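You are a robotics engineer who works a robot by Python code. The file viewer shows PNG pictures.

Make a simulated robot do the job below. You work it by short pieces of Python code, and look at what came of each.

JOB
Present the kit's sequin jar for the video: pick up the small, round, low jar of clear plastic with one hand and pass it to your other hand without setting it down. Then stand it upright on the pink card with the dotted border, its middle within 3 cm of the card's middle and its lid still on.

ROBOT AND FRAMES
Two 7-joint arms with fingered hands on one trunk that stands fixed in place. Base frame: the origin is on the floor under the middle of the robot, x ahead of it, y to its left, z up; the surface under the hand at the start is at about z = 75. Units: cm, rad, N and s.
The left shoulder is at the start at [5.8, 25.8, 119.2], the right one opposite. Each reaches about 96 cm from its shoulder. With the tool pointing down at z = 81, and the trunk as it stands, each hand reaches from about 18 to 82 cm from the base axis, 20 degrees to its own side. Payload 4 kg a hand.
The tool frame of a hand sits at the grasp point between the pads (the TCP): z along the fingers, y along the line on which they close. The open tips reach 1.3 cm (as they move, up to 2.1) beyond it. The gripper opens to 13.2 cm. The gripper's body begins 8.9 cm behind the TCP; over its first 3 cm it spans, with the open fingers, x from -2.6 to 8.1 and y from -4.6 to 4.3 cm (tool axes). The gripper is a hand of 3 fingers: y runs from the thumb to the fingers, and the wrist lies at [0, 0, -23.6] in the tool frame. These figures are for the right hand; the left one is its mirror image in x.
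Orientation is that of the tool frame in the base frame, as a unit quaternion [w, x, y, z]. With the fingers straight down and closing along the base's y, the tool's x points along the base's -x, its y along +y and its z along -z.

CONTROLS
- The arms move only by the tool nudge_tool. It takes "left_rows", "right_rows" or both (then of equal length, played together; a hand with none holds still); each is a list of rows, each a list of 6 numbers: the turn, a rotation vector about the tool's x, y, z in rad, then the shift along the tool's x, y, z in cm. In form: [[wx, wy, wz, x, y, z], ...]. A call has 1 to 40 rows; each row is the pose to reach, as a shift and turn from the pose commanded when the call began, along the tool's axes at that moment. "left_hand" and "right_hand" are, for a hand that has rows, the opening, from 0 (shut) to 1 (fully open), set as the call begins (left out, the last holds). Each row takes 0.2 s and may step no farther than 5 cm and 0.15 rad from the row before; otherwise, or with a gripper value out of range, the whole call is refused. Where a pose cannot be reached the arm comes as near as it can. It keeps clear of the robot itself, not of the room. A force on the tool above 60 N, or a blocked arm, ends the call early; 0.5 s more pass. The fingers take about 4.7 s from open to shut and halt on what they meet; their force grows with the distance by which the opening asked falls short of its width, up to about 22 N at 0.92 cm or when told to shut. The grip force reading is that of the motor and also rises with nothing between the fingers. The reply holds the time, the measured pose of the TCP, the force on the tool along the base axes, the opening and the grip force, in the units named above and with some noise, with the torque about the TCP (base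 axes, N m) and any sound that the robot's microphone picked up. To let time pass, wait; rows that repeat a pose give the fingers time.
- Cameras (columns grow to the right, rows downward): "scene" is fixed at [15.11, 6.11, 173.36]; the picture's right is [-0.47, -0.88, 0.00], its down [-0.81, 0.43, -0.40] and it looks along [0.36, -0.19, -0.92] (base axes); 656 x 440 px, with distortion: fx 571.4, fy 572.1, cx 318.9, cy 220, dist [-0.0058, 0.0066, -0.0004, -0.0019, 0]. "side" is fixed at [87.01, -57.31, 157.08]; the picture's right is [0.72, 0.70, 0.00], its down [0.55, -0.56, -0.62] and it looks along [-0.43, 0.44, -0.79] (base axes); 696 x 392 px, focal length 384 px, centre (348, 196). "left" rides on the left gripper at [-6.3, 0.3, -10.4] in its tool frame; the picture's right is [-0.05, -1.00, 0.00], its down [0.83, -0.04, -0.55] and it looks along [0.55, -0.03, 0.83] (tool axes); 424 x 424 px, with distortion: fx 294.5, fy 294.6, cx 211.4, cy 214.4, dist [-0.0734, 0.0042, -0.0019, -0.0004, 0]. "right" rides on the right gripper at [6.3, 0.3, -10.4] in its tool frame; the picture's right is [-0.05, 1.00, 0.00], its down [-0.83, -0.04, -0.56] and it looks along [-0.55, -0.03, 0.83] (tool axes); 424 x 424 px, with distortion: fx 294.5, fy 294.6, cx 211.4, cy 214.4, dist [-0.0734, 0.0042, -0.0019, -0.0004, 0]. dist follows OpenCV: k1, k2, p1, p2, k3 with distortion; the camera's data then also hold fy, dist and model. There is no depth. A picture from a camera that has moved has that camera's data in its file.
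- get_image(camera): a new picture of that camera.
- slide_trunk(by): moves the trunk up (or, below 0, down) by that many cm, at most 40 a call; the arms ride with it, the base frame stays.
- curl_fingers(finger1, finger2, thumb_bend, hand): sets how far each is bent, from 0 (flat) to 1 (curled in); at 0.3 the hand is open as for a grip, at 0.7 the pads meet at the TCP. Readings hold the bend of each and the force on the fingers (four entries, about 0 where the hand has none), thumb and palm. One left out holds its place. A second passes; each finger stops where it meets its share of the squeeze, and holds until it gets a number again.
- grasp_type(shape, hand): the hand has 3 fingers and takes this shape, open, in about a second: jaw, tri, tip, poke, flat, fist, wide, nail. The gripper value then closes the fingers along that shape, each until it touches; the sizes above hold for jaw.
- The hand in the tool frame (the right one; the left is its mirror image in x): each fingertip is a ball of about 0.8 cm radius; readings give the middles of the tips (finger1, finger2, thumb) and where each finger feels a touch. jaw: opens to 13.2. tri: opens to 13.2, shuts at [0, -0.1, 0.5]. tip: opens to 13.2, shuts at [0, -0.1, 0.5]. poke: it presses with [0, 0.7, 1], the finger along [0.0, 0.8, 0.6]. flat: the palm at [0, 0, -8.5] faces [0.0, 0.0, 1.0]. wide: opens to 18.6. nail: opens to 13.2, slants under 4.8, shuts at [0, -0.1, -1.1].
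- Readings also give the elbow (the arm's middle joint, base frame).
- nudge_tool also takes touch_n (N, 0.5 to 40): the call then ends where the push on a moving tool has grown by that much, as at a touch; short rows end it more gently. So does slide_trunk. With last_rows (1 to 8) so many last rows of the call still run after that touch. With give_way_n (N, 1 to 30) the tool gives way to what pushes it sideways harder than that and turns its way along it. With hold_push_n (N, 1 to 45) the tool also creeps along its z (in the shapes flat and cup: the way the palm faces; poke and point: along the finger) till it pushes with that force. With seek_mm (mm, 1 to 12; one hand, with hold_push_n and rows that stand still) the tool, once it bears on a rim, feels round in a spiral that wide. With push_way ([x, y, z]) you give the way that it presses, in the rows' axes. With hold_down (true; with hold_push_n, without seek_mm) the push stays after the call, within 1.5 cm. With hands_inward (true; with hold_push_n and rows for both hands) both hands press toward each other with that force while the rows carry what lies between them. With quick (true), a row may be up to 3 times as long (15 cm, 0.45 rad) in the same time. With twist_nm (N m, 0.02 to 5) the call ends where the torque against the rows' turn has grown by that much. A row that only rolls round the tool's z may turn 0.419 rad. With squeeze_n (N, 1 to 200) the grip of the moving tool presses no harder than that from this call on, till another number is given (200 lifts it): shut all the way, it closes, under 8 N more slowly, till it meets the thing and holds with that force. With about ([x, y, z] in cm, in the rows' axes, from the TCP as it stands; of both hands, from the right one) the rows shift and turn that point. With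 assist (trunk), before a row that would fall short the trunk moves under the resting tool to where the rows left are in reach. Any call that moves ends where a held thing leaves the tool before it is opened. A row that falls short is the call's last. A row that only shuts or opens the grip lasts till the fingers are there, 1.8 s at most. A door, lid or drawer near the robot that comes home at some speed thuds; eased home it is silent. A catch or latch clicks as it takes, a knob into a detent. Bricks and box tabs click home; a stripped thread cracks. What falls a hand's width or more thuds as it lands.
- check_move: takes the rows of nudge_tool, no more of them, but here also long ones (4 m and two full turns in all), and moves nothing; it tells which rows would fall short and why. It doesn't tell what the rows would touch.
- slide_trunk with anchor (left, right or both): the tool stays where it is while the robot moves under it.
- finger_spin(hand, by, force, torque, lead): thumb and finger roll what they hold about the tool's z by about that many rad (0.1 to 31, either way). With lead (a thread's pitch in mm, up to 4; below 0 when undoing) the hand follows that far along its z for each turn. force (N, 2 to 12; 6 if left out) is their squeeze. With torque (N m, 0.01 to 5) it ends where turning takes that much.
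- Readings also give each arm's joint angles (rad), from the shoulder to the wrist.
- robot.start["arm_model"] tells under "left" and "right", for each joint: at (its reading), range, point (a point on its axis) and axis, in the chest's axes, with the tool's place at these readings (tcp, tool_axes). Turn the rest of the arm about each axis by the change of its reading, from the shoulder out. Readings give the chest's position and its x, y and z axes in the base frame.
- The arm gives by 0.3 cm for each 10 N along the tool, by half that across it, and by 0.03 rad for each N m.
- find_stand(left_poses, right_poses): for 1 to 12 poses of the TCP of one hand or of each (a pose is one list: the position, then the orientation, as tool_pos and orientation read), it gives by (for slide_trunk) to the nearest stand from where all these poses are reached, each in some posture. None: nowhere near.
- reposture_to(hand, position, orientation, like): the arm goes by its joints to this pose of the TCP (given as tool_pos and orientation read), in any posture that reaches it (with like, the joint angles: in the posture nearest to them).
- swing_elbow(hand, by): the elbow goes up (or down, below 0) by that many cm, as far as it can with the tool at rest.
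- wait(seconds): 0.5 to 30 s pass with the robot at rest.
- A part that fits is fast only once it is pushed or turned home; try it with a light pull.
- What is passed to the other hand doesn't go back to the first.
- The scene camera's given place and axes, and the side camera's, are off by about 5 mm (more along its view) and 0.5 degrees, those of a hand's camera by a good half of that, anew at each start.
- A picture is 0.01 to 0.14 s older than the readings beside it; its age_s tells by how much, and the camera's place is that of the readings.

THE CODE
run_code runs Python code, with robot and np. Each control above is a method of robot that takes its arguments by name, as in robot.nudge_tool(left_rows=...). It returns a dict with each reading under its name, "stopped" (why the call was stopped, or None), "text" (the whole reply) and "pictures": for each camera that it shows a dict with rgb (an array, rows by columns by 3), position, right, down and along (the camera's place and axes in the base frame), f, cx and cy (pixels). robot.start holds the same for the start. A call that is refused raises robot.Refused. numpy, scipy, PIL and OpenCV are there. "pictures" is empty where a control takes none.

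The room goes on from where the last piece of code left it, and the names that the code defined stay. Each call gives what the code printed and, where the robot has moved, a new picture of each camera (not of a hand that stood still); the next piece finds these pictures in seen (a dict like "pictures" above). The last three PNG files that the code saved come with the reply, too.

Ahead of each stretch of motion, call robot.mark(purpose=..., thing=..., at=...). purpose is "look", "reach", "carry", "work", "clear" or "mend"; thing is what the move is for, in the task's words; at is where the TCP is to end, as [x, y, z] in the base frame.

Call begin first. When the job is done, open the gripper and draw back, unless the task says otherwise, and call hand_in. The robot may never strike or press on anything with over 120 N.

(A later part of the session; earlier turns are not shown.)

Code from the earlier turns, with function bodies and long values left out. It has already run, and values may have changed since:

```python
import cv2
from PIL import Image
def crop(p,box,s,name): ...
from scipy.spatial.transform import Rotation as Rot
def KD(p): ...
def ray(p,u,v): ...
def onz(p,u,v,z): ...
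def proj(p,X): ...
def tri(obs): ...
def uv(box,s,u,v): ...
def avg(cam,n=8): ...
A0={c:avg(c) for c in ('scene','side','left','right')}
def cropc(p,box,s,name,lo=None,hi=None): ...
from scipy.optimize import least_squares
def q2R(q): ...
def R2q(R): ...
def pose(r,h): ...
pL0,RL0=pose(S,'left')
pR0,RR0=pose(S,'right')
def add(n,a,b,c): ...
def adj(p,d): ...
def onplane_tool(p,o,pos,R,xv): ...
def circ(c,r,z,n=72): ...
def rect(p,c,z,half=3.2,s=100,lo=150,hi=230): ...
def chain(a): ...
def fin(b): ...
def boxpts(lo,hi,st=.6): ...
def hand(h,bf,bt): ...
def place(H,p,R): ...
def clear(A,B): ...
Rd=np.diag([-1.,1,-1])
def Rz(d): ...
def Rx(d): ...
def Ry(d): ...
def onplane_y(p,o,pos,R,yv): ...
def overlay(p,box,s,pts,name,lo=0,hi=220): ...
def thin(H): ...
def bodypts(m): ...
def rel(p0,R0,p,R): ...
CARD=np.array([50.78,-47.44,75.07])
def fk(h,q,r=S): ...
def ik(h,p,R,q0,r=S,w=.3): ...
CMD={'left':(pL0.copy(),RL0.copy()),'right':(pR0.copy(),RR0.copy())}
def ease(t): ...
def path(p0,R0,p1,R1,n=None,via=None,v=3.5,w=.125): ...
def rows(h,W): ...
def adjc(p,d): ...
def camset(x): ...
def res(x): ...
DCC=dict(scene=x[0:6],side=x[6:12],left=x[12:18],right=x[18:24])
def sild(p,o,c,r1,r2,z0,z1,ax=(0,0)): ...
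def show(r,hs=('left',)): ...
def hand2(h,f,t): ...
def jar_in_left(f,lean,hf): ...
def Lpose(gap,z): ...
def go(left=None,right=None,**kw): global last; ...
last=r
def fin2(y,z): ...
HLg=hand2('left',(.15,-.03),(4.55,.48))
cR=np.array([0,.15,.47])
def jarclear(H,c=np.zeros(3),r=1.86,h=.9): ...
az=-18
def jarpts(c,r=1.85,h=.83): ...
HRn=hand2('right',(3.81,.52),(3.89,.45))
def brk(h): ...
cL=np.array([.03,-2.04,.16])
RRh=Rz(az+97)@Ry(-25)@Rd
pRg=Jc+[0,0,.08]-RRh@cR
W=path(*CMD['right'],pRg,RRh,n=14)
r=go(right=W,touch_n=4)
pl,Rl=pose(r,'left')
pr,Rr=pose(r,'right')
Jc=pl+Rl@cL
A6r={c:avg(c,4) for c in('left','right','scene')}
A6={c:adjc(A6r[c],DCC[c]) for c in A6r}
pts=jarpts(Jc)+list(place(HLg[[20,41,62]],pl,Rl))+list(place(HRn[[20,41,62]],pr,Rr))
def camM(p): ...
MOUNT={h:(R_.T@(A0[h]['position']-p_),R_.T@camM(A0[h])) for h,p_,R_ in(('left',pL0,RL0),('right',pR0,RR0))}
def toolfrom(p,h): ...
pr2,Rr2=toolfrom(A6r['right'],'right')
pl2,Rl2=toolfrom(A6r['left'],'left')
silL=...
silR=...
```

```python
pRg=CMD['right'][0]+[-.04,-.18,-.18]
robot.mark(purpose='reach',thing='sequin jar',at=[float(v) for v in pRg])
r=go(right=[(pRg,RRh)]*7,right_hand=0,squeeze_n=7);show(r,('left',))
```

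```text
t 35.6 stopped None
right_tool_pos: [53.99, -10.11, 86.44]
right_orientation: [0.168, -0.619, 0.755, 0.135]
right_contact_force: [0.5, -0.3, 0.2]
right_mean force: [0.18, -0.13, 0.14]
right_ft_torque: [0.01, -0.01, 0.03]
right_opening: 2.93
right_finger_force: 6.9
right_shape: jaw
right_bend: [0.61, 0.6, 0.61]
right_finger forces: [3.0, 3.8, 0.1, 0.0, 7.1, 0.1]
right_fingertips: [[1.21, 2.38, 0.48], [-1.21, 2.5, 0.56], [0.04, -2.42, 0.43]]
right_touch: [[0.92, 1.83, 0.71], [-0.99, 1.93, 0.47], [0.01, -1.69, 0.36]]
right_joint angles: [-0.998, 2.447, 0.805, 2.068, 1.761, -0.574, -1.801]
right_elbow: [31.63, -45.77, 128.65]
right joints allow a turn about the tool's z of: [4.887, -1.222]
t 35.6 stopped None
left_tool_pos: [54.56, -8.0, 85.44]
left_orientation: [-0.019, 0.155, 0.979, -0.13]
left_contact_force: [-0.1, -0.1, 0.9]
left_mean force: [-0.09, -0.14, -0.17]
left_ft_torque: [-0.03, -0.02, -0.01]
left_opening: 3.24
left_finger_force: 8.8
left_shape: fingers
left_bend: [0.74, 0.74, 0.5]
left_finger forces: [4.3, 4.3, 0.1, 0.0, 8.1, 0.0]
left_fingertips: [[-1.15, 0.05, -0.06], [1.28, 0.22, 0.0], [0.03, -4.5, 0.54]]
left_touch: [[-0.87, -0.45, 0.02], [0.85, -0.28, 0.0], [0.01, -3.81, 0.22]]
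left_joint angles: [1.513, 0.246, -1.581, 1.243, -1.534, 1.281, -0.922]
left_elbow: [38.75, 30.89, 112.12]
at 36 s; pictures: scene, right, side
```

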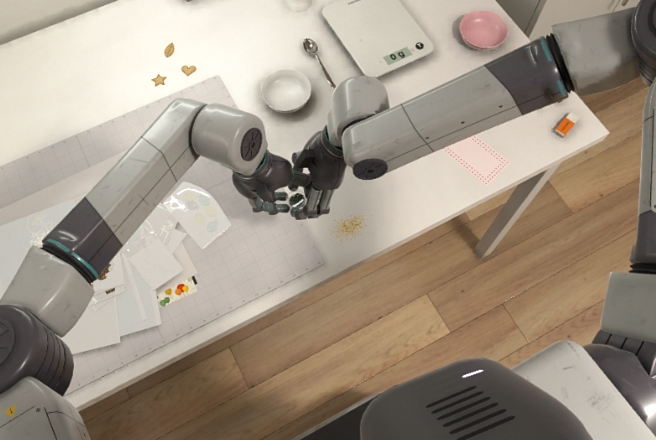

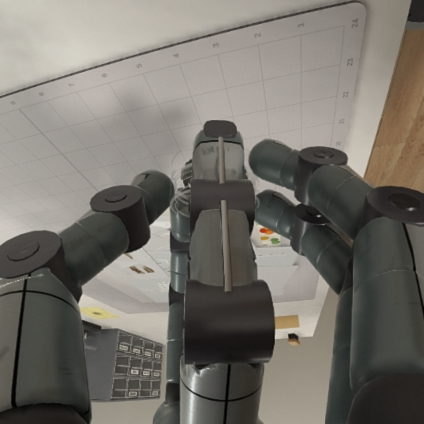

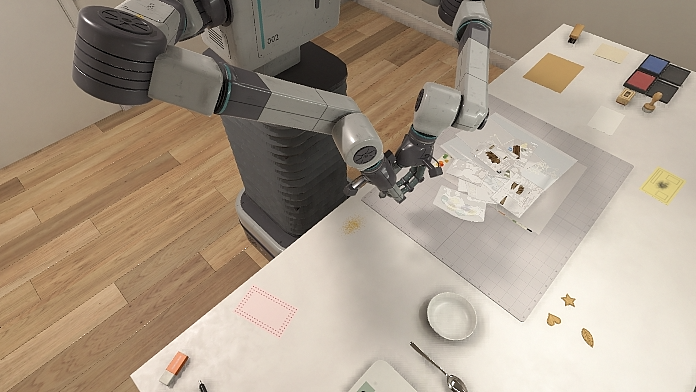

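```python
A7=adjc(avg('left',3),DCC['left']);cropc(A7,(130,50,380,310),4,'a.png',0,220)
pl,Rl=pose(last,'left');pr,Rr=pose(last,'right');Jc=pl+Rl@cL
HRg=hand2('right',(2.44,.52),(2.42,.43));Bb=place(HRg,pr,Rr);ua=Rz(az)@[0,1,0]
for ty in (5.3,5.9,6.5):
    HLo=hand2('left',(.8,.35),(ty,.43));print(ty)
    for upz in (0,.5,1,1.5,2,2.5):
        print('  ',upz,[(float(clear(place(HLo,pl+ua*a+[0,0,upz],Rl),Bb)[0]),jarclear(place(HLo,pl+ua*a+[0,0,upz],Rl),Jc)) for a in (0,.5,1,1.5,2.5,4,6)])
```

```text
5.3
   0 [(0.79, 0.27), (1.09, -0.05), (0.92, -0.54), (0.83, -0.94), (0.87, -1.11), (0.85, -1.11), (1.55, 0.12)]
   0.5 [(0.43, 0.27), (0.74, 0.08), (1.04, -0.4), (0.98, -0.61), (1.09, -0.61), (0.9, -0.61), (1.58, 0.14)]
   1 [(0.04, 0.27), (0.38, 0.3), (0.68, -0.02), (1.02, -0.11), (1.31, -0.11), (1.04, -0.11), (1.69, 0.35)]
   1.5 [(-0.3, 0.27), (-0.02, 0.67), (0.33, 0.44), (0.63, 0.39), (1.35, 0.39), (1.22, 0.39), (1.86, 0.7)]
   2 [(-0.71, 0.28), (-0.36, 0.74), (-0.07, 0.93), (0.27, 0.89), (1.08, 0.89), (1.41, 0.89), (2.1, 1.12)]
   2.5 [(-1.04, 0.46), (-0.76, 0.87), (-0.42, 1.32), (-0.03, 1.39), (0.86, 1.39), (1.61, 1.39), (2.35, 1.58)]
5.9
   0 [(0.78, 0.27), (1.11, 0.51), (1.13, 0.03), (0.98, -0.43), (0.86, -0.96), (0.93, -0.96), (1.22, -0.46)]
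   0.5 [(0.42, 0.27), (0.72, 0.68), (1.05, 0.2), (1.1, -0.24), (1.05, -0.46), (1.01, -0.46), (1.29, -0.31)]
   1 [(0.02, 0.27), (0.36, 0.73), (0.66, 0.46), (1.0, 0.15), (1.25, 0.04), (1.14, 0.04), (1.43, 0.11)]
   1.5 [(-0.32, 0.27), (-0.03, 0.73), (0.31, 0.84), (0.6, 0.61), (1.33, 0.54), (1.28, 0.54), (1.65, 0.59)]
   2 [(-0.72, 0.28), (-0.38, 0.74), (-0.09, 1.21), (0.25, 1.1), (1.06, 1.04), (1.44, 1.04), (1.89, 1.08)]
   2.5 [(-1.06, 0.46), (-0.78, 0.87), (-0.45, 1.32), (-0.05, 1.59), (0.84, 1.54), (1.62, 1.54), (2.13, 1.57)]
6.5
   0 [(0.86, 0.27), (1.21, 0.73), (1.31, 0.59), (1.17, 0.13), (0.94, -0.78), (1.06, -0.8), (1.0, -0.8)]
   0.5 [(0.52, 0.27), (0.83, 0.73), (1.18, 0.8), (1.28, 0.33), (1.09, -0.3), (1.2, -0.3), (1.1, -0.3)]
   1 [(0.13, 0.27), (0.48, 0.73), (0.79, 1.02), (1.14, 0.63), (1.26, 0.2), (1.3, 0.2), (1.28, 0.2)]
   1.5 [(-0.21, 0.27), (0.1, 0.73), (0.44, 1.21), (0.76, 1.01), (1.45, 0.7), (1.41, 0.7), (1.51, 0.7)]
   2 [(-0.6, 0.28), (-0.25, 0.74), (0.06, 1.21), (0.41, 1.44), (1.21, 1.2), (1.54, 1.2), (1.74, 1.2)]
   2.5 [(-0.94, 0.46), (-0.63, 0.87), (-0.29, 1.32), (0.1, 1.78), (0.98, 1.7), (1.69, 1.7), (1.97, 1.7)]
at 36 s; pictures: a.png
```

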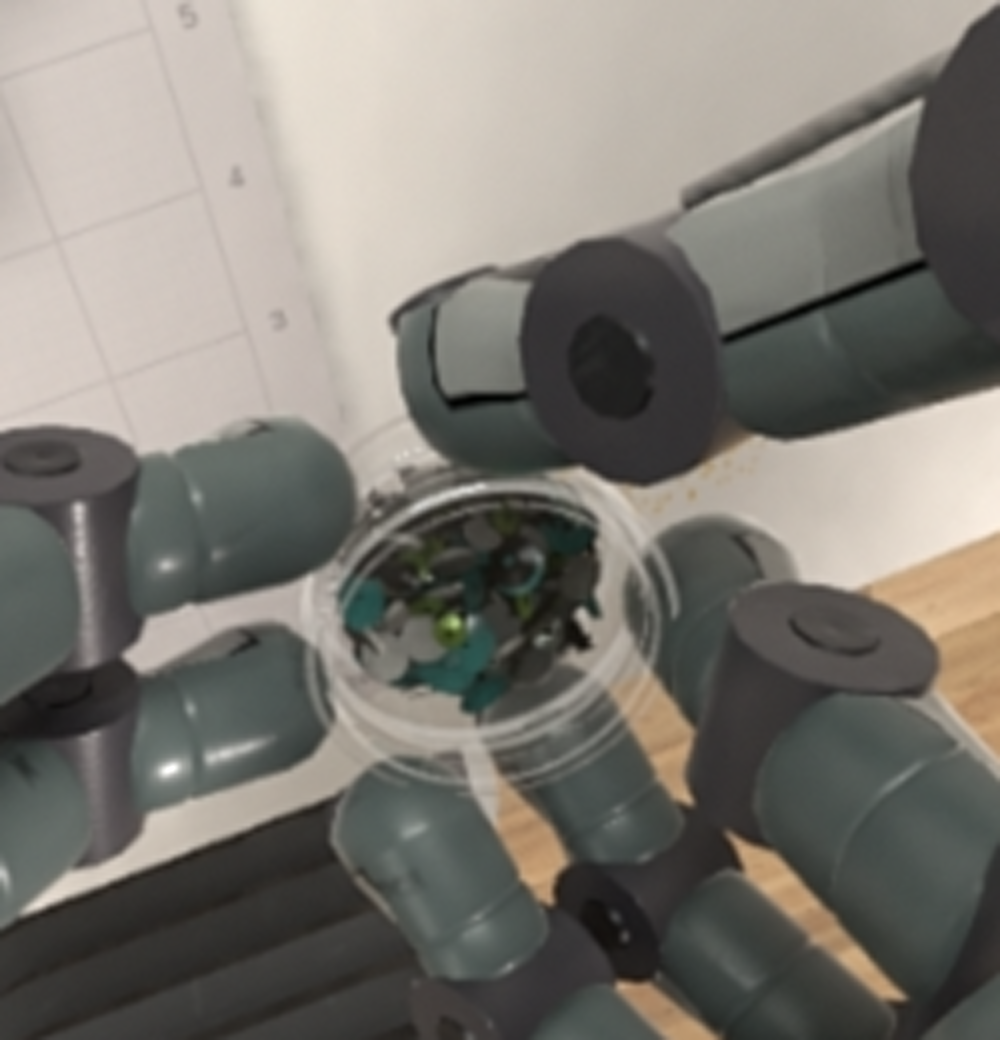

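```python
pLend=CMD['left'][0]+ua*17+[0,0,8]
robot.mark(purpose='clear',thing='sequin jar',at=[float(v) for v in pLend])
r=robot.curl_fingers(finger1=.71,finger2=.71,thumb_bend=.38,hand='left');last=r;show(r,('left','right'))
```

```text
t 36.9 stopped None
left_tool_pos: [54.57, -7.99, 85.43]
left_orientation: [-0.019, 0.155, 0.979, -0.13]
left_contact_force: [0.8, -0.1, -0.5]
left_mean force: [-0.29, 0.05, 0.21]
left_ft_torque: [-0.01, 0.04, -0.01]
left_opening: 5.29
left_finger_force: 0.1
left_shape: fingers
left_bend: [0.71, 0.71, 0.41]
left_finger forces: [0.0, 0.1, 0.0, 0.1, 0.0, 0.0]
left_fingertips: [[-1.16, 0.62, 0.37], [1.2, 0.62, 0.42], [-0.05, -6.05, 0.5]]
left_joint angles: [1.513, 0.246, -1.581, 1.241, -1.534, 1.281, -0.92]
left_elbow: [38.75, 30.89, 112.12]
right_tool_pos: [53.98, -10.11, 86.44]
right_orientation: [0.168, -0.619, 0.755, 0.135]
right_contact_force: [0.4, 0.1, 0.3]
right_mean force: [0.09, -0.03, 0.18]
right_ft_torque: [0.02, 0.02, -0.02]
right_opening: 2.93
right_finger_force: 6.7
right_shape: jaw
right_bend: [0.61, 0.6, 0.62]
right_finger forces: [2.9, 4.1, 0.0, 0.1, 7.0, 0.0]
right_fingertips: [[1.21, 2.38, 0.48], [-1.18, 2.39, 0.64], [0.04, -2.42, 0.43]]
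right_touch: [[0.93, 1.75, 0.68], [-0.97, 1.88, 0.42], [0.0, -1.69, 0.43]]
right_joint angles: [-0.998, 2.447, 0.805, 2.068, 1.761, -0.574, -1.801]
right_elbow: [31.63, -45.77, 128.65]
at 37 s; pictures: scene, left, side
```

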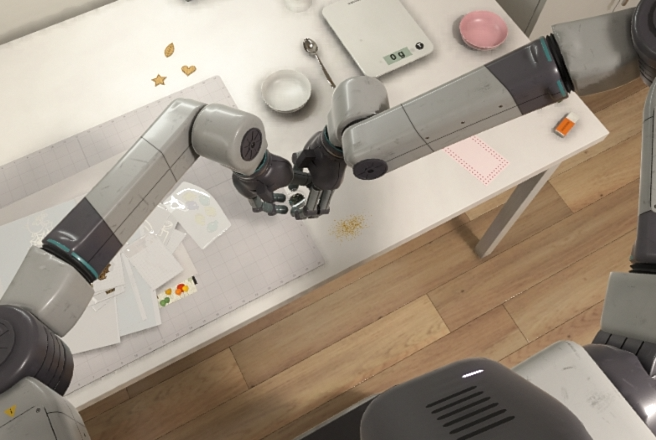

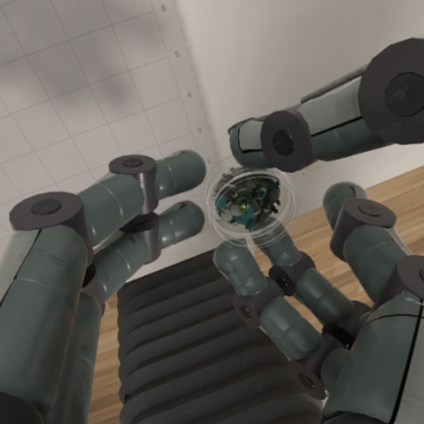

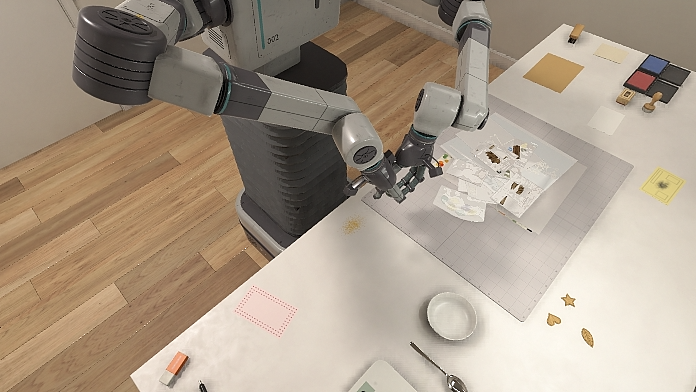

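```python
p0,R0=CMD['left']
W=[(p0+ua*a+[0,0,z],R0) for a,z in[(.25,.05),(.6,.25),(.95,.6),(1.3,1.0),(1.7,1.4),(2.3,1.85),(3.2,2.3),(4.5,2.7),(6.3,3.2),(8.6,4),(11.2,5.1),(13.7,6.3),(15.6,7.3),(16.7,7.85),(17,8)]]
HLo=hand2('left',(.62,.4),(6.4,.43))
print([(float(clear(place(HLo,p-p0+pl,Rl),Bb)[0]),jarclear(place(HLo,p-p0+pl,Rl),Jc)) for p,_ in W])
r=go(left=W);show(r,('right',))
A8r=avg('right',5);cropc(A8r,(120,100,330,270),6,'a.png',60,225);
```

```text
[(0.98, 0.32), (1.05, 0.65), (1.03, 0.78), (0.96, 0.69), (0.92, 0.75), (1.07, 1.03), (1.66, 1.48), (1.74, 1.88), (2.46, 2.38), (4.22, 3.87), (6.72, 6.37), (9.34, 9.03), (11.41, 11.13), (12.47, 12.34), (12.73, 12.67)]
t 40.9 stopped None
left_tool_pos: [59.7, 8.06, 93.6]
left_orientation: [-0.019, 0.154, 0.979, -0.13]
left_contact_force: [-1.1, 0.3, 0.0]
left_ft_torque: [-0.01, 0.01, 0.03]
left_opening: 5.82
left_finger_force: 0.0
left_shape: fingers
left_bend: [0.71, 0.71, 0.39]
left_finger forces: [0.0, 0.0, 0.0, 0.0, 0.0, 0.0]
left_fingertips: [[-1.16, 0.62, 0.37], [1.2, 0.62, 0.42], [0.02, -6.65, 0.42]]
left_joint angles: [1.613, 0.574, -1.515, 1.323, -1.417, 1.433, -1.157]
left_elbow: [35.99, 41.37, 116.19]
left joints allow a turn about the tool's z of: [1.745, -4.189]
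t 40.9 stopped None
right_tool_pos: [54.09, -10.13, 86.38]
right_orientation: [0.168, -0.619, 0.755, 0.135]
right_contact_force: [0.0, 0.9, 0.8]
right_ft_torque: [0.0, 0.0, 0.03]
right_opening: 2.93
right_finger_force: 7.0
right_shape: jaw
right_bend: [0.61, 0.6, 0.62]
right_finger forces: [3.0, 4.1, 0.0, 0.0, 7.1, 0.1]
right_fingertips: [[1.21, 2.38, 0.48], [-1.18, 2.39, 0.64], [0.04, -2.42, 0.43]]
right_touch: [[0.91, 1.84, 0.7], [-1.07, 1.9, 0.32], [-0.07, -1.72, 0.39]]
right_joint angles: [-1.0, 2.447, 0.805, 2.066, 1.759, -0.572, -1.801]
right_elbow: [31.63, -45.77, 128.65]
at 41 s; pictures: scene, left, side, a.png
```

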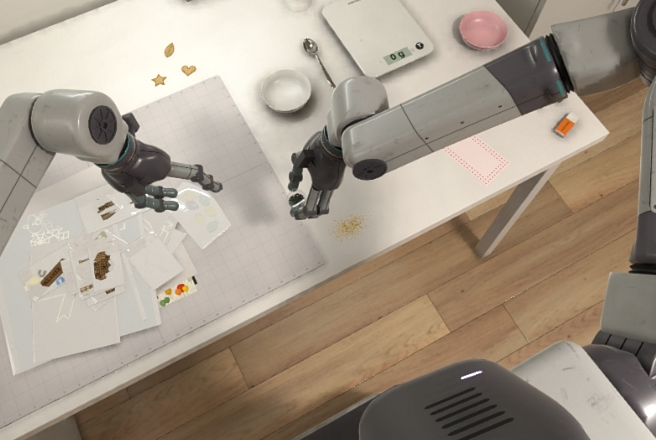

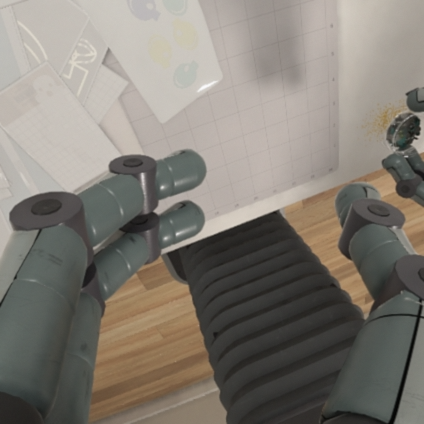

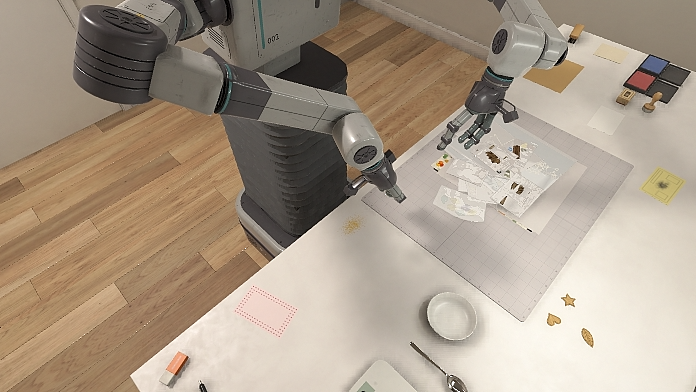

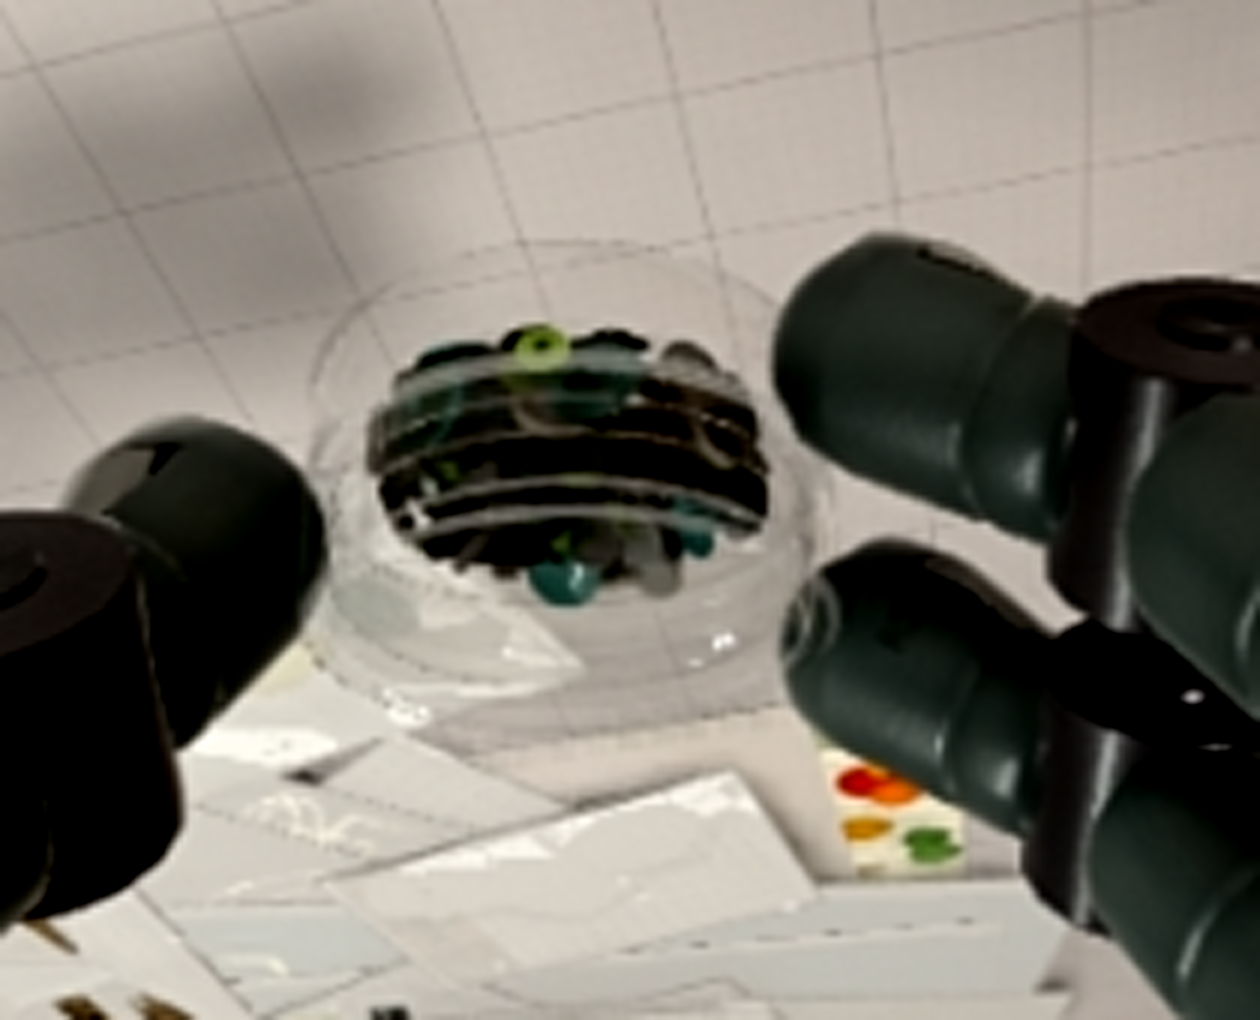

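```python
cropc(A8r,(160,130,270,235),10,'a.png',150,205)
pr,Rr=pose(last,'right')
def nomcam(p,pos,R,h):
    q=dict(p);q['position']=pos+R@[6.3 if h=='right' else -6.3,.3,-10.4];return q
cr=nomcam(A8r,pr,Rr,'right')
silR=[uv((120,100),6,*o) for o in[(308,400),(325,335),(375,290),(450,255),(550,240),(650,248),(720,268),(785,305),(828,490),(838,600),(820,655),(303,640),(345,695),(400,728)]]
c0_=pr+Rr@cR
f=lambda v:[sild(cr,o,v[:2],1.85,1.85,v[2]-.85,v[2]+.85,v[3:5]) for o in silR]+list((v[:2]-c0_[:2])*.5)+list(v[3:5]*.5)
s=least_squares(f,[*c0_,0,0]);print(s.x,np.std(s.fun),c0_)
tips=np.c_[np.array(last['right_fingertips'])@Rr.T+pr,[.8]*3];print(tips)
overlay(cr,(120,100,330,270),6,jarpts(s.x[:3],1.85,.85)+list(tips),'b.png',60,225)
for py in (45,55,65,79):
    RP=Rz(py)@Ry(-25)@Rd
    tp=CARD+[0,0,1.]-RP@cR
    W=path(*CMD['right'],tp+[0,0,2],RP,via=[tp+[0,6,10]])
    print(py,len(W),robot.check_move(right_rows=rows('right',W+[(tp-[0,0,.3],RP),(tp-RP[:,2]*6+[0,0,8],RP)]))['text'])
```

```text
[ 53.973 -10.14   85.564   0.035  -0.022] 0.04200191757698046 [53.984 -9.907 85.953]
[[ 51.584 -10.54   85.425   0.8  ]
 [ 52.011  -8.346  86.286   0.8  ]
 [ 56.493 -10.465  85.983   0.8  ]]
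45 20 every row is in reach
right fingertips at the last pose, as now bent (base frame): [[46.6, -48.4, 89.2], [48.1, -46.7, 90.1], [50.7, -51.0, 89.8]]
55 20 every row is in reach
right fingertips at the last pose, as now bent (base frame): [[46.9, -49.1, 89.2], [48.1, -47.2, 90.1], [51.3, -50.9, 89.8]]
65 20 every row is in reach
right fingertips at the last pose, as now bent (base frame): [[47.2, -49.7, 89.2], [48.1, -47.7, 90.1], [51.9, -50.7, 89.8]]
79 19 every row is in reach
right fingertips at the last pose, as now bent (base frame): [[47.9, -50.5, 89.2], [48.2, -48.3, 90.1], [52.7, -50.4, 89.8]]
at 41 s; pictures: scene, side, a.png, b.png
```

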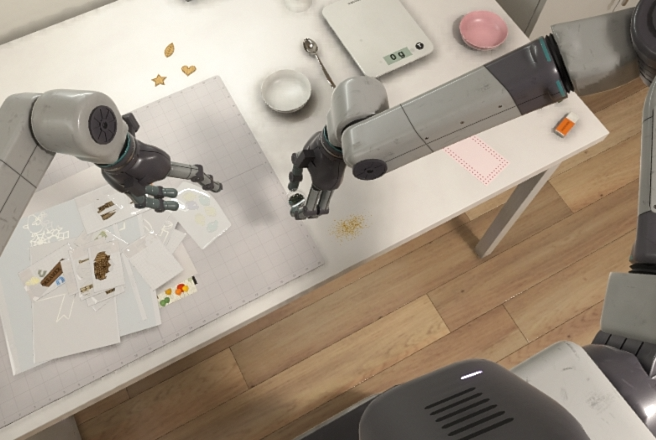

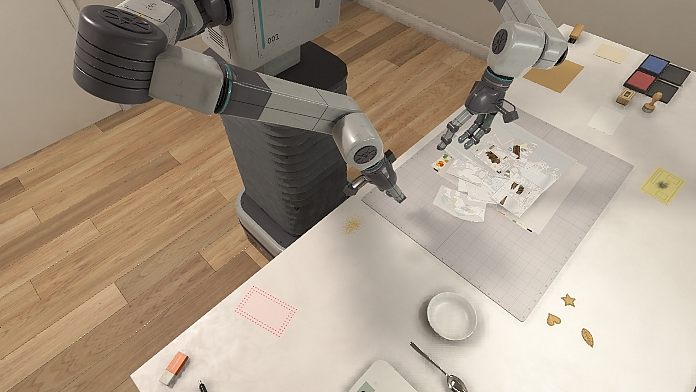

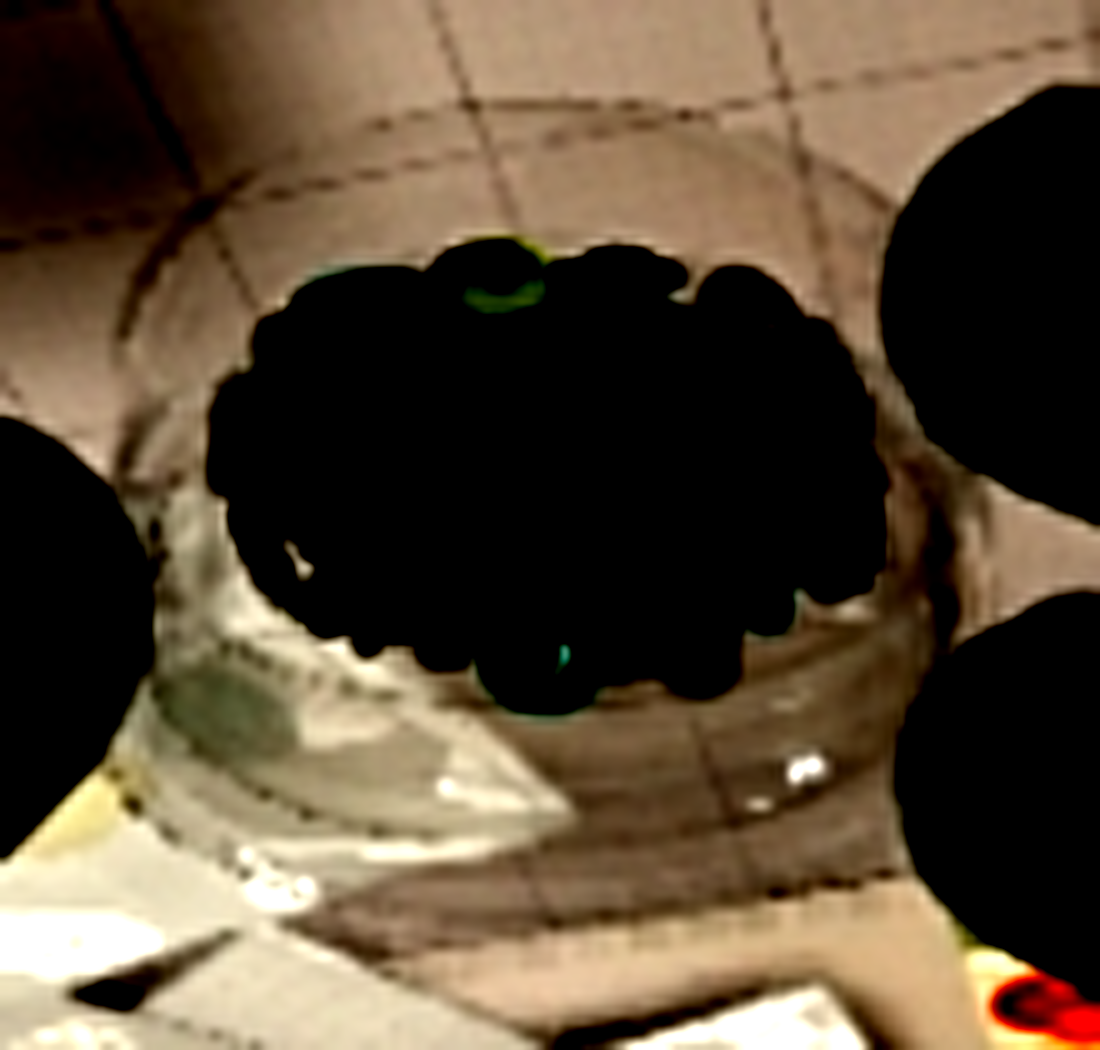

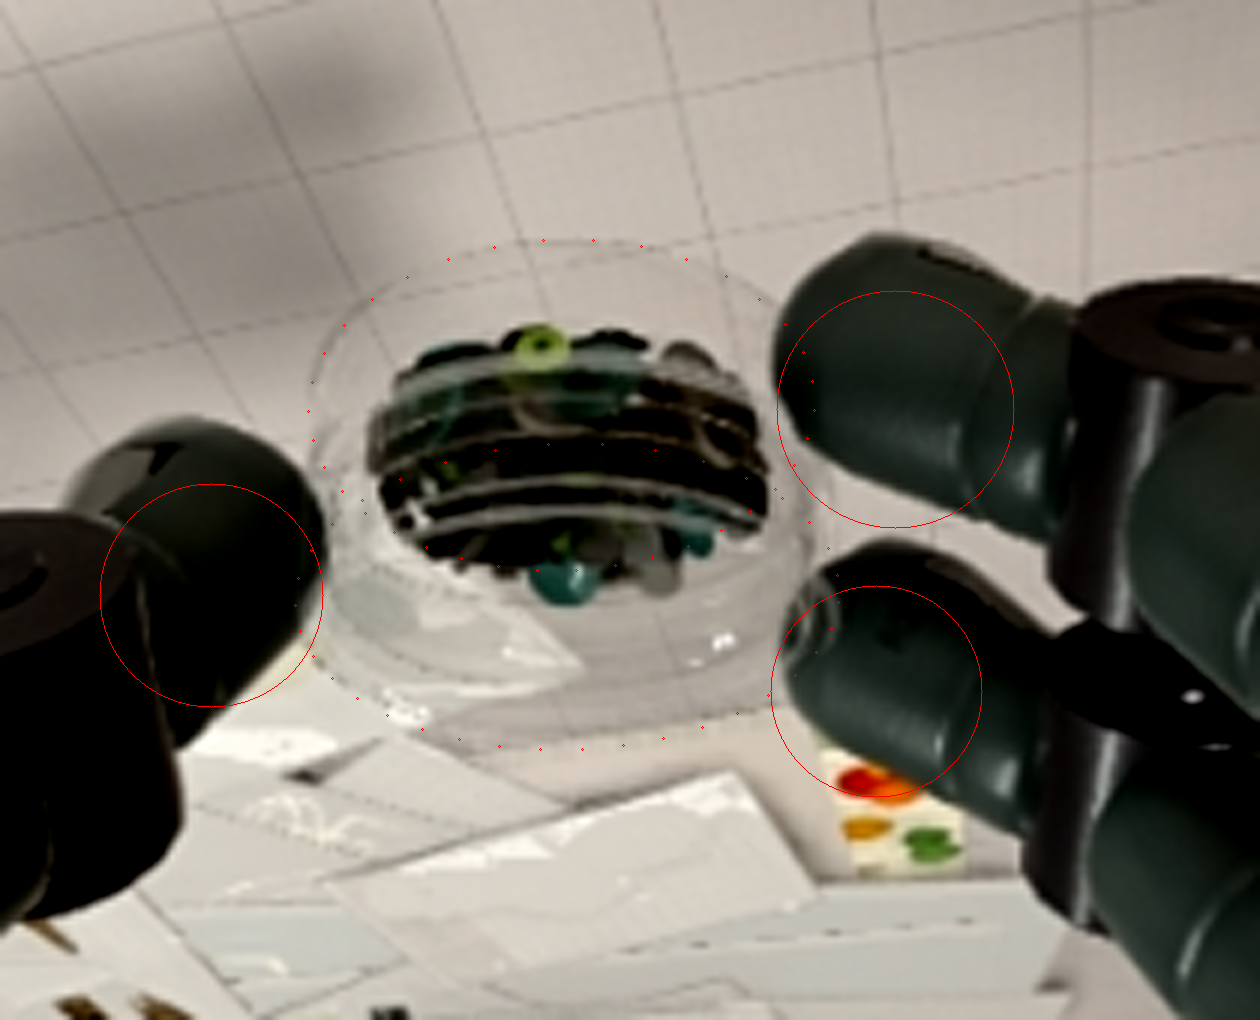

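```python
cJ=Rr.T@(np.array([53.99,-9.93,85.8])-pr)
RP0=Rz(65)@Ry(-25)@Rd
fo=RP0@(np.array([1.21,2.38,.48])-cJ);fo[2]=0;fo/=np.linalg.norm(fo)
RP=Rot.from_rotvec(np.cross(fo,[0,0,1])*np.radians(3.5)).as_matrix()@RP0
print(cJ,(np.array(last['right_fingertips'])-cJ)@RP.T)
tp=CARD+[0,-.04,.98]-RP@cJ
robot.mark(purpose='carry',thing='sequin jar',at=[float(v) for v in tp])
W=path(*CMD['right'],tp+[0,0,1.3],RP,via=[tp+[0,3,11]],v=3)
r=go(right=W);print(tp)
```

```text
[0.084 0.14  0.6  ] [[-2.501 -0.024 -0.215]
 [-1.515  2.005  0.59 ]
 [ 2.313 -1.111  0.032]]
t 46.1 stopped None
right_tool_pos: [50.84, -47.63, 78.11]
right_orientation: [0.16, -0.52, 0.829, 0.131]
right_contact_force: [0.4, 0.1, -0.4]
right_ft_torque: [0.0, -0.01, -0.01]
right_opening: 2.93
right_finger_force: 6.6
right_shape: jaw
right_bend: [0.61, 0.6, 0.62]
right_finger forces: [2.9, 4.1, 0.0, 0.1, 7.0, 0.1]
right_fingertips: [[1.21, 2.38, 0.48], [-1.18, 2.39, 0.64], [0.04, -2.42, 0.43]]
right_touch: [[0.92, 1.81, 0.75], [-0.9, 1.81, 0.4], [0.02, -1.64, 0.38]]
right_joint angles: [-0.925, 1.81, 0.555, 1.749, 2.044, -0.813, -2.615]
right_elbow: [15.41, -58.47, 121.37]
right joints allow a turn about the tool's z of: [6.109, -0.349]
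[ 50.867 -47.7    76.625]
at 46 s; pictures: scene, right, side
```

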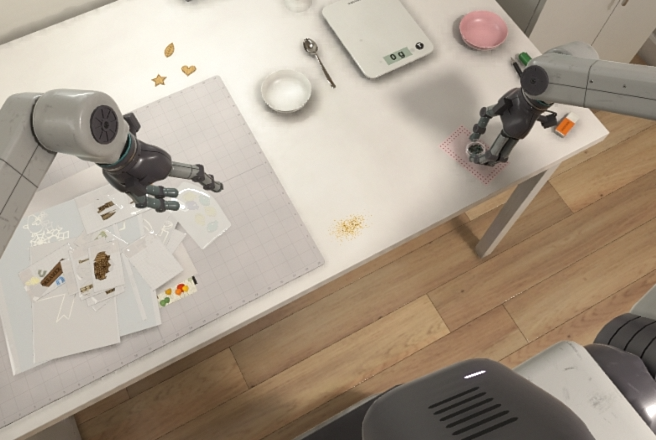

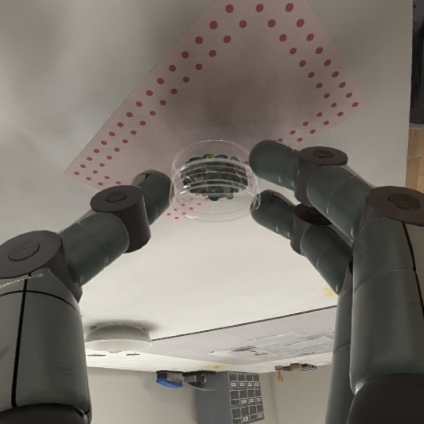

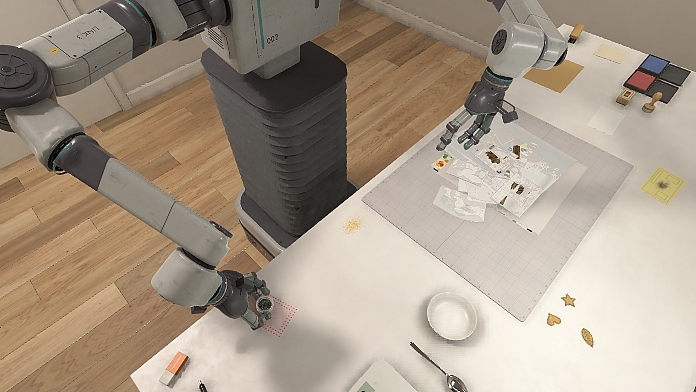

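```python
p0,R0=CMD['right']
zs=[.35,.7,.95,1.1,1.22,1.34,1.46,1.58,1.7,1.82,1.94]
r=go(right=[(p0-[0,0,z],R0) for z in zs],touch_n=2)
p,R=pose(r,'right');print(p+R@cJ,np.array(r['right_fingertips'])@R.T+p)
```

```text
t 48.0 stopped stopped in row 7 (right hand): the force on the tool changed by as much as was asked; the commanded pose now lies on the row's line, as far along as the tool got
right_tool_pos: [50.87, -47.59, 76.87]
right_orientation: [0.16, -0.52, 0.829, 0.131]
right_contact_force: [-0.3, -0.1, 0.6]
right_ft_torque: [0.03, -0.03, -0.01]
right_opening: 2.93
right_finger_force: 7.1
right_shape: jaw
right_bend: [0.61, 0.6, 0.62]
right_finger forces: [3.0, 4.2, 0.0, 0.1, 7.0, 0.1]
right_fingertips: [[1.28, 2.43, 0.48], [-1.18, 2.39, 0.64], [0.04, -2.42, 0.43]]
right_touch: [[0.89, 1.84, 0.77], [-1.03, 1.91, 0.44], [-0.07, -1.74, 0.5]]
right_joint angles: [-0.925, 1.859, 0.503, 1.723, 2.105, -0.763, -2.656]
right_elbow: [16.94, -58.11, 122.11]
right joints allow a turn about the tool's z of: [6.109, -0.349]
stopped in row 7 (right hand): the force on the tool changed by as much as was asked; the commanded pose now lies on the row's line, as far along as the tool got
[ 50.787 -47.369  76.295] [[ 48.213 -47.422  76.041]
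 [ 49.274 -45.361  76.88 ]
 [ 53.096 -48.487  76.338]]
at 48 s; pictures: scene, right, side
```

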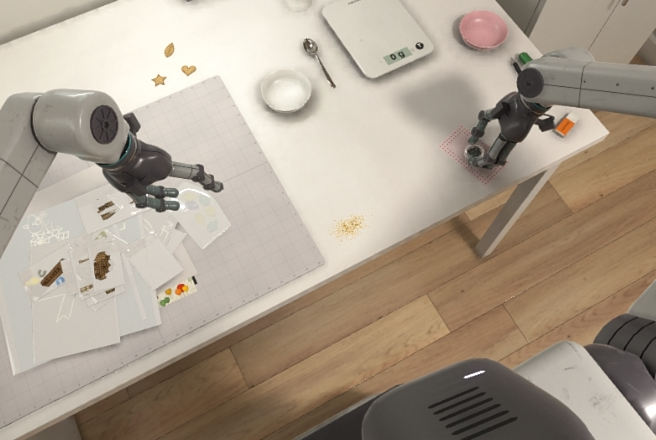

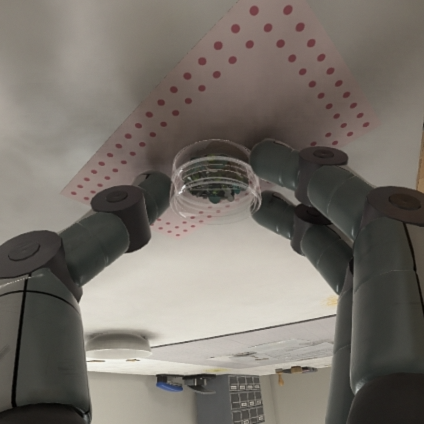

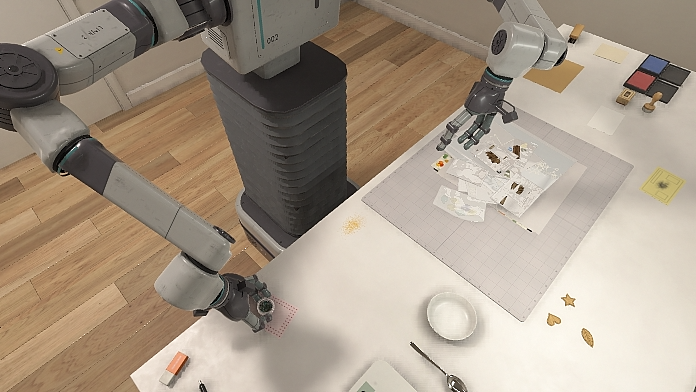

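```python
p0,R0=CMD['right']
pe=p0-R0[:,2]*7+[0,0,7]
robot.mark(purpose='clear',thing='sequin jar',at=[float(v) for v in pe])
r=go(right=[(p0,R0)]*4,right_hand=.42)
if r['right_opening']>4.2 and max(r['right_finger forces'])<1:
    W=path(p0,R0,pe,R0,via=[p0+[0,0,4]],n=10)
    r=go(right=W,right_hand=.7)
```

```text
t 50.0 stopped None
right_tool_pos: [50.87, -47.59, 76.85]
right_orientation: [0.16, -0.52, 0.829, 0.131]
right_contact_force: [0.0, -1.1, -0.3]
right_mean force: [0.17, 0.12, 0.48]
right_ft_torque: [-0.03, 0.02, -0.01]
right_opening: 5.58
right_finger_force: 0.0
right_shape: jaw
right_bend: [0.53, 0.53, 0.53]
right_finger forces: [0.0, 0.1, 0.0, 0.0, 0.0, 0.0]
right_fingertips: [[1.16, 3.61, 0.49], [-1.2, 3.58, 0.56], [0.02, -3.61, 0.35]]
right_joint angles: [-0.925, 1.859, 0.503, 1.723, 2.105, -0.761, -2.655]
right_elbow: [16.94, -58.11, 122.11]
right joints allow a turn about the tool's z of: [6.109, -0.349]
t 52.5 stopped None
right_tool_pos: [49.87, -50.24, 90.37]
right_orientation: [0.159, -0.52, 0.829, 0.131]
right_contact_force: [0.7, 0.0, -0.4]
right_ft_torque: [0.02, -0.01, 0.02]
right_opening: 8.91
right_finger_force: 0.0
right_shape: jaw
right_bend: [0.42, 0.42, 0.44]
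right_finger forces: [0.1, 0.0, 0.0, 0.1, 0.1, 0.1]
right_fingertips: [[1.19, 5.4, 0.55], [-1.24, 5.38, 0.45], [-0.04, -5.48, 0.43]]
right_joint angles: [-0.494, 1.546, 0.538, 1.847, 1.881, -1.257, -2.499]
right_elbow: [8.24, -59.84, 118.17]
right joints allow a turn about the tool's z of: [5.411, -0.349]
at 52 s; pictures: scene, right, side
```

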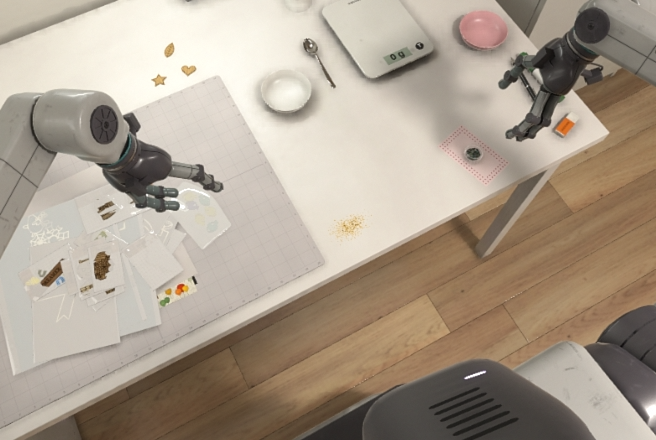

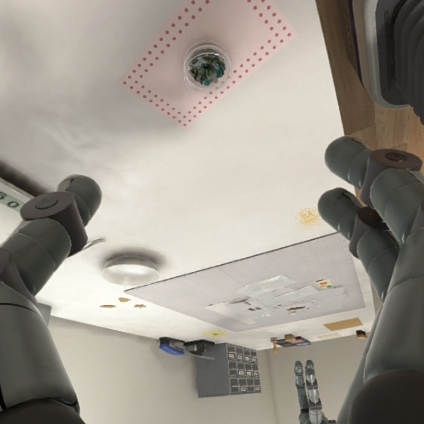

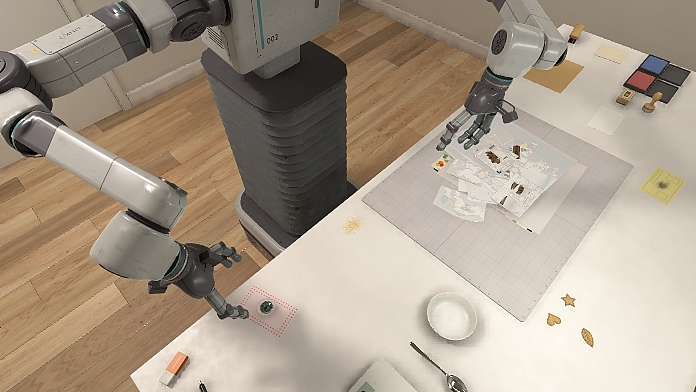

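```python
E={c:adjc(avg(c,4),DCC[c]) for c in('scene','side','right')}
def blob(p,u0,v0,w):
    g=p['f32'].mean(2)[v0-w:v0+w,u0-w:u0+w];yy,xx=np.nonzero(g<125);return xx.mean()+u0-w,yy.mean()+v0-w
X,e=tri([(E['scene'],*blob(E['scene'],473,153,10)),(E['side'],*blob(E['side'],266,307,9))]);print(X,e,np.linalg.norm(X[:2]-[50.76,-47.52]))
cropc(E['right'],(160,20,255,115),9,'a.png',30,220)
a=cropc(A0['side'],(225,275,305,345),7,None);b=cropc(E['side'],(225,275,305,345),7,None);Image.fromarray(np.hstack([a,b])).save('b.png')
d=[np.clip(np.abs(E[k]['f32']/np.median(E[k]['f32']/(A0[k]['f32']+.1))-A0[k]['f32'])*4,0,255).astype(np.uint8)[:392] for k in('scene','side')]
Image.fromarray(np.hstack(d)).save('c.png')
```

```text
[ 50.62 -47.15  75.82] [0.01, 0.01] 0.3956008088970541
at 52 s; pictures: a.png, b.png, c.png
```

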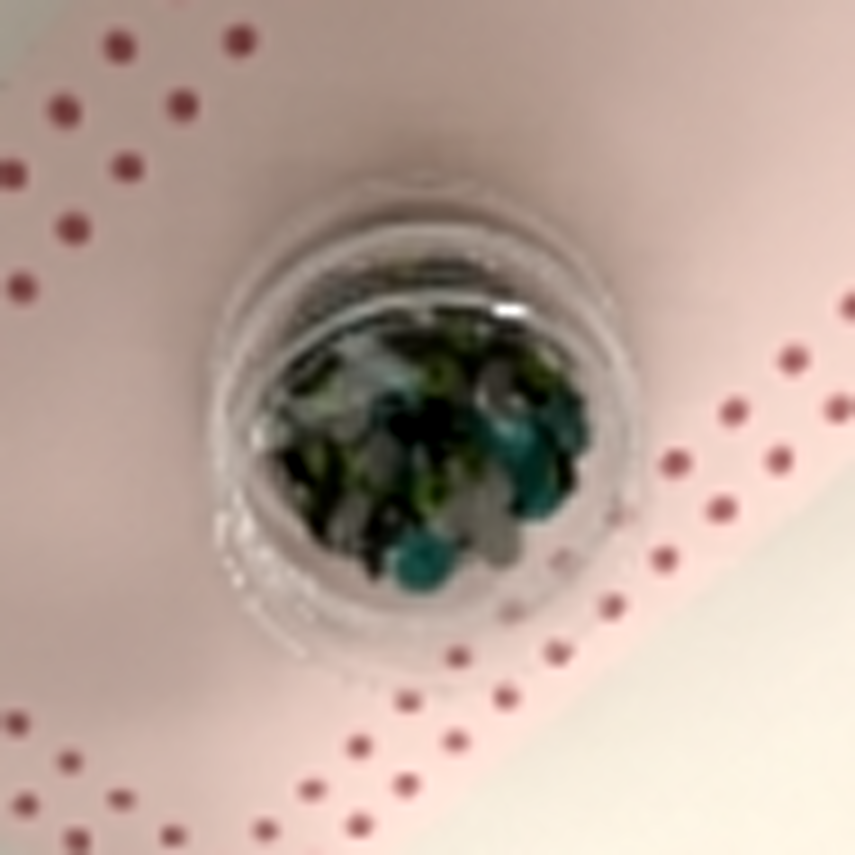

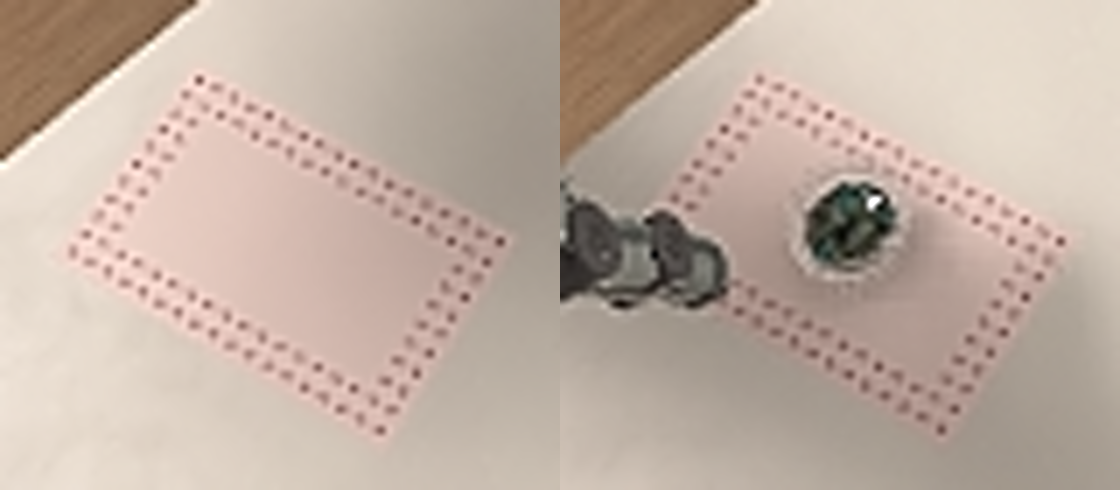

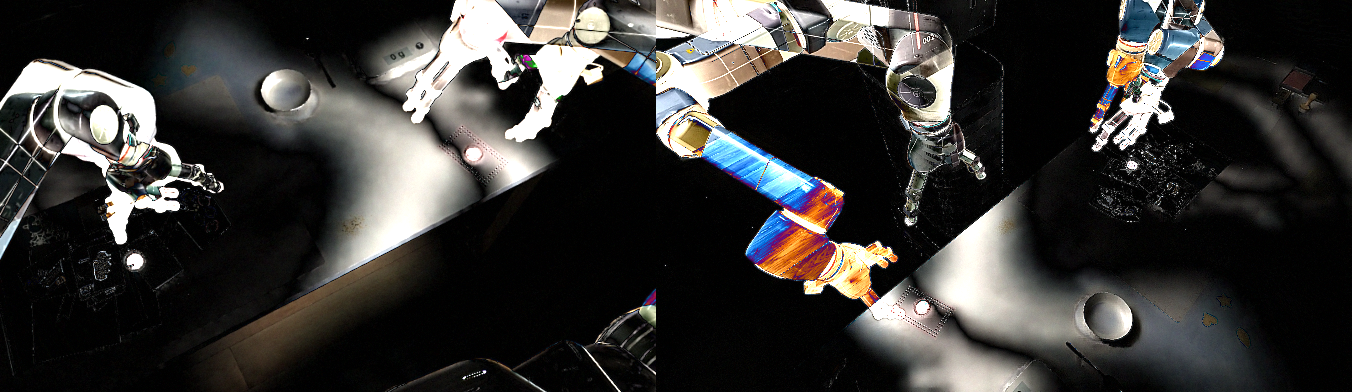

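```python
for n,(u0,v0,w) in dict(flower=(102,265,22),word=(52,273,20),balloons=(177,291,20),bowl=(287,90,34),eraser=(567,124,16)).items():
    a=A0['scene']['f32'].mean(2)[v0-w:v0+w,u0-w:u0+w].astype(np.float32);b=E['scene']['f32'].mean(2)[v0-w:v0+w,u0-w:u0+w].astype(np.float32)
    _,M=cv2.findTransformECC(a,b,np.eye(2,3,dtype=np.float32),cv2.MOTION_TRANSLATION);print(n,M[:,2]*.18,'cm')
```

```text
flower [-0.049  0.07 ] cm
word [-0.031  0.016] cm
balloons [0.008 0.014] cm
bowl [-0.222  0.063] cm
eraser [0.165 0.035] cm
at 52 s; pictures: none, as the robot has not moved
```

Request:
hand_in()

```text
Handed in.
```

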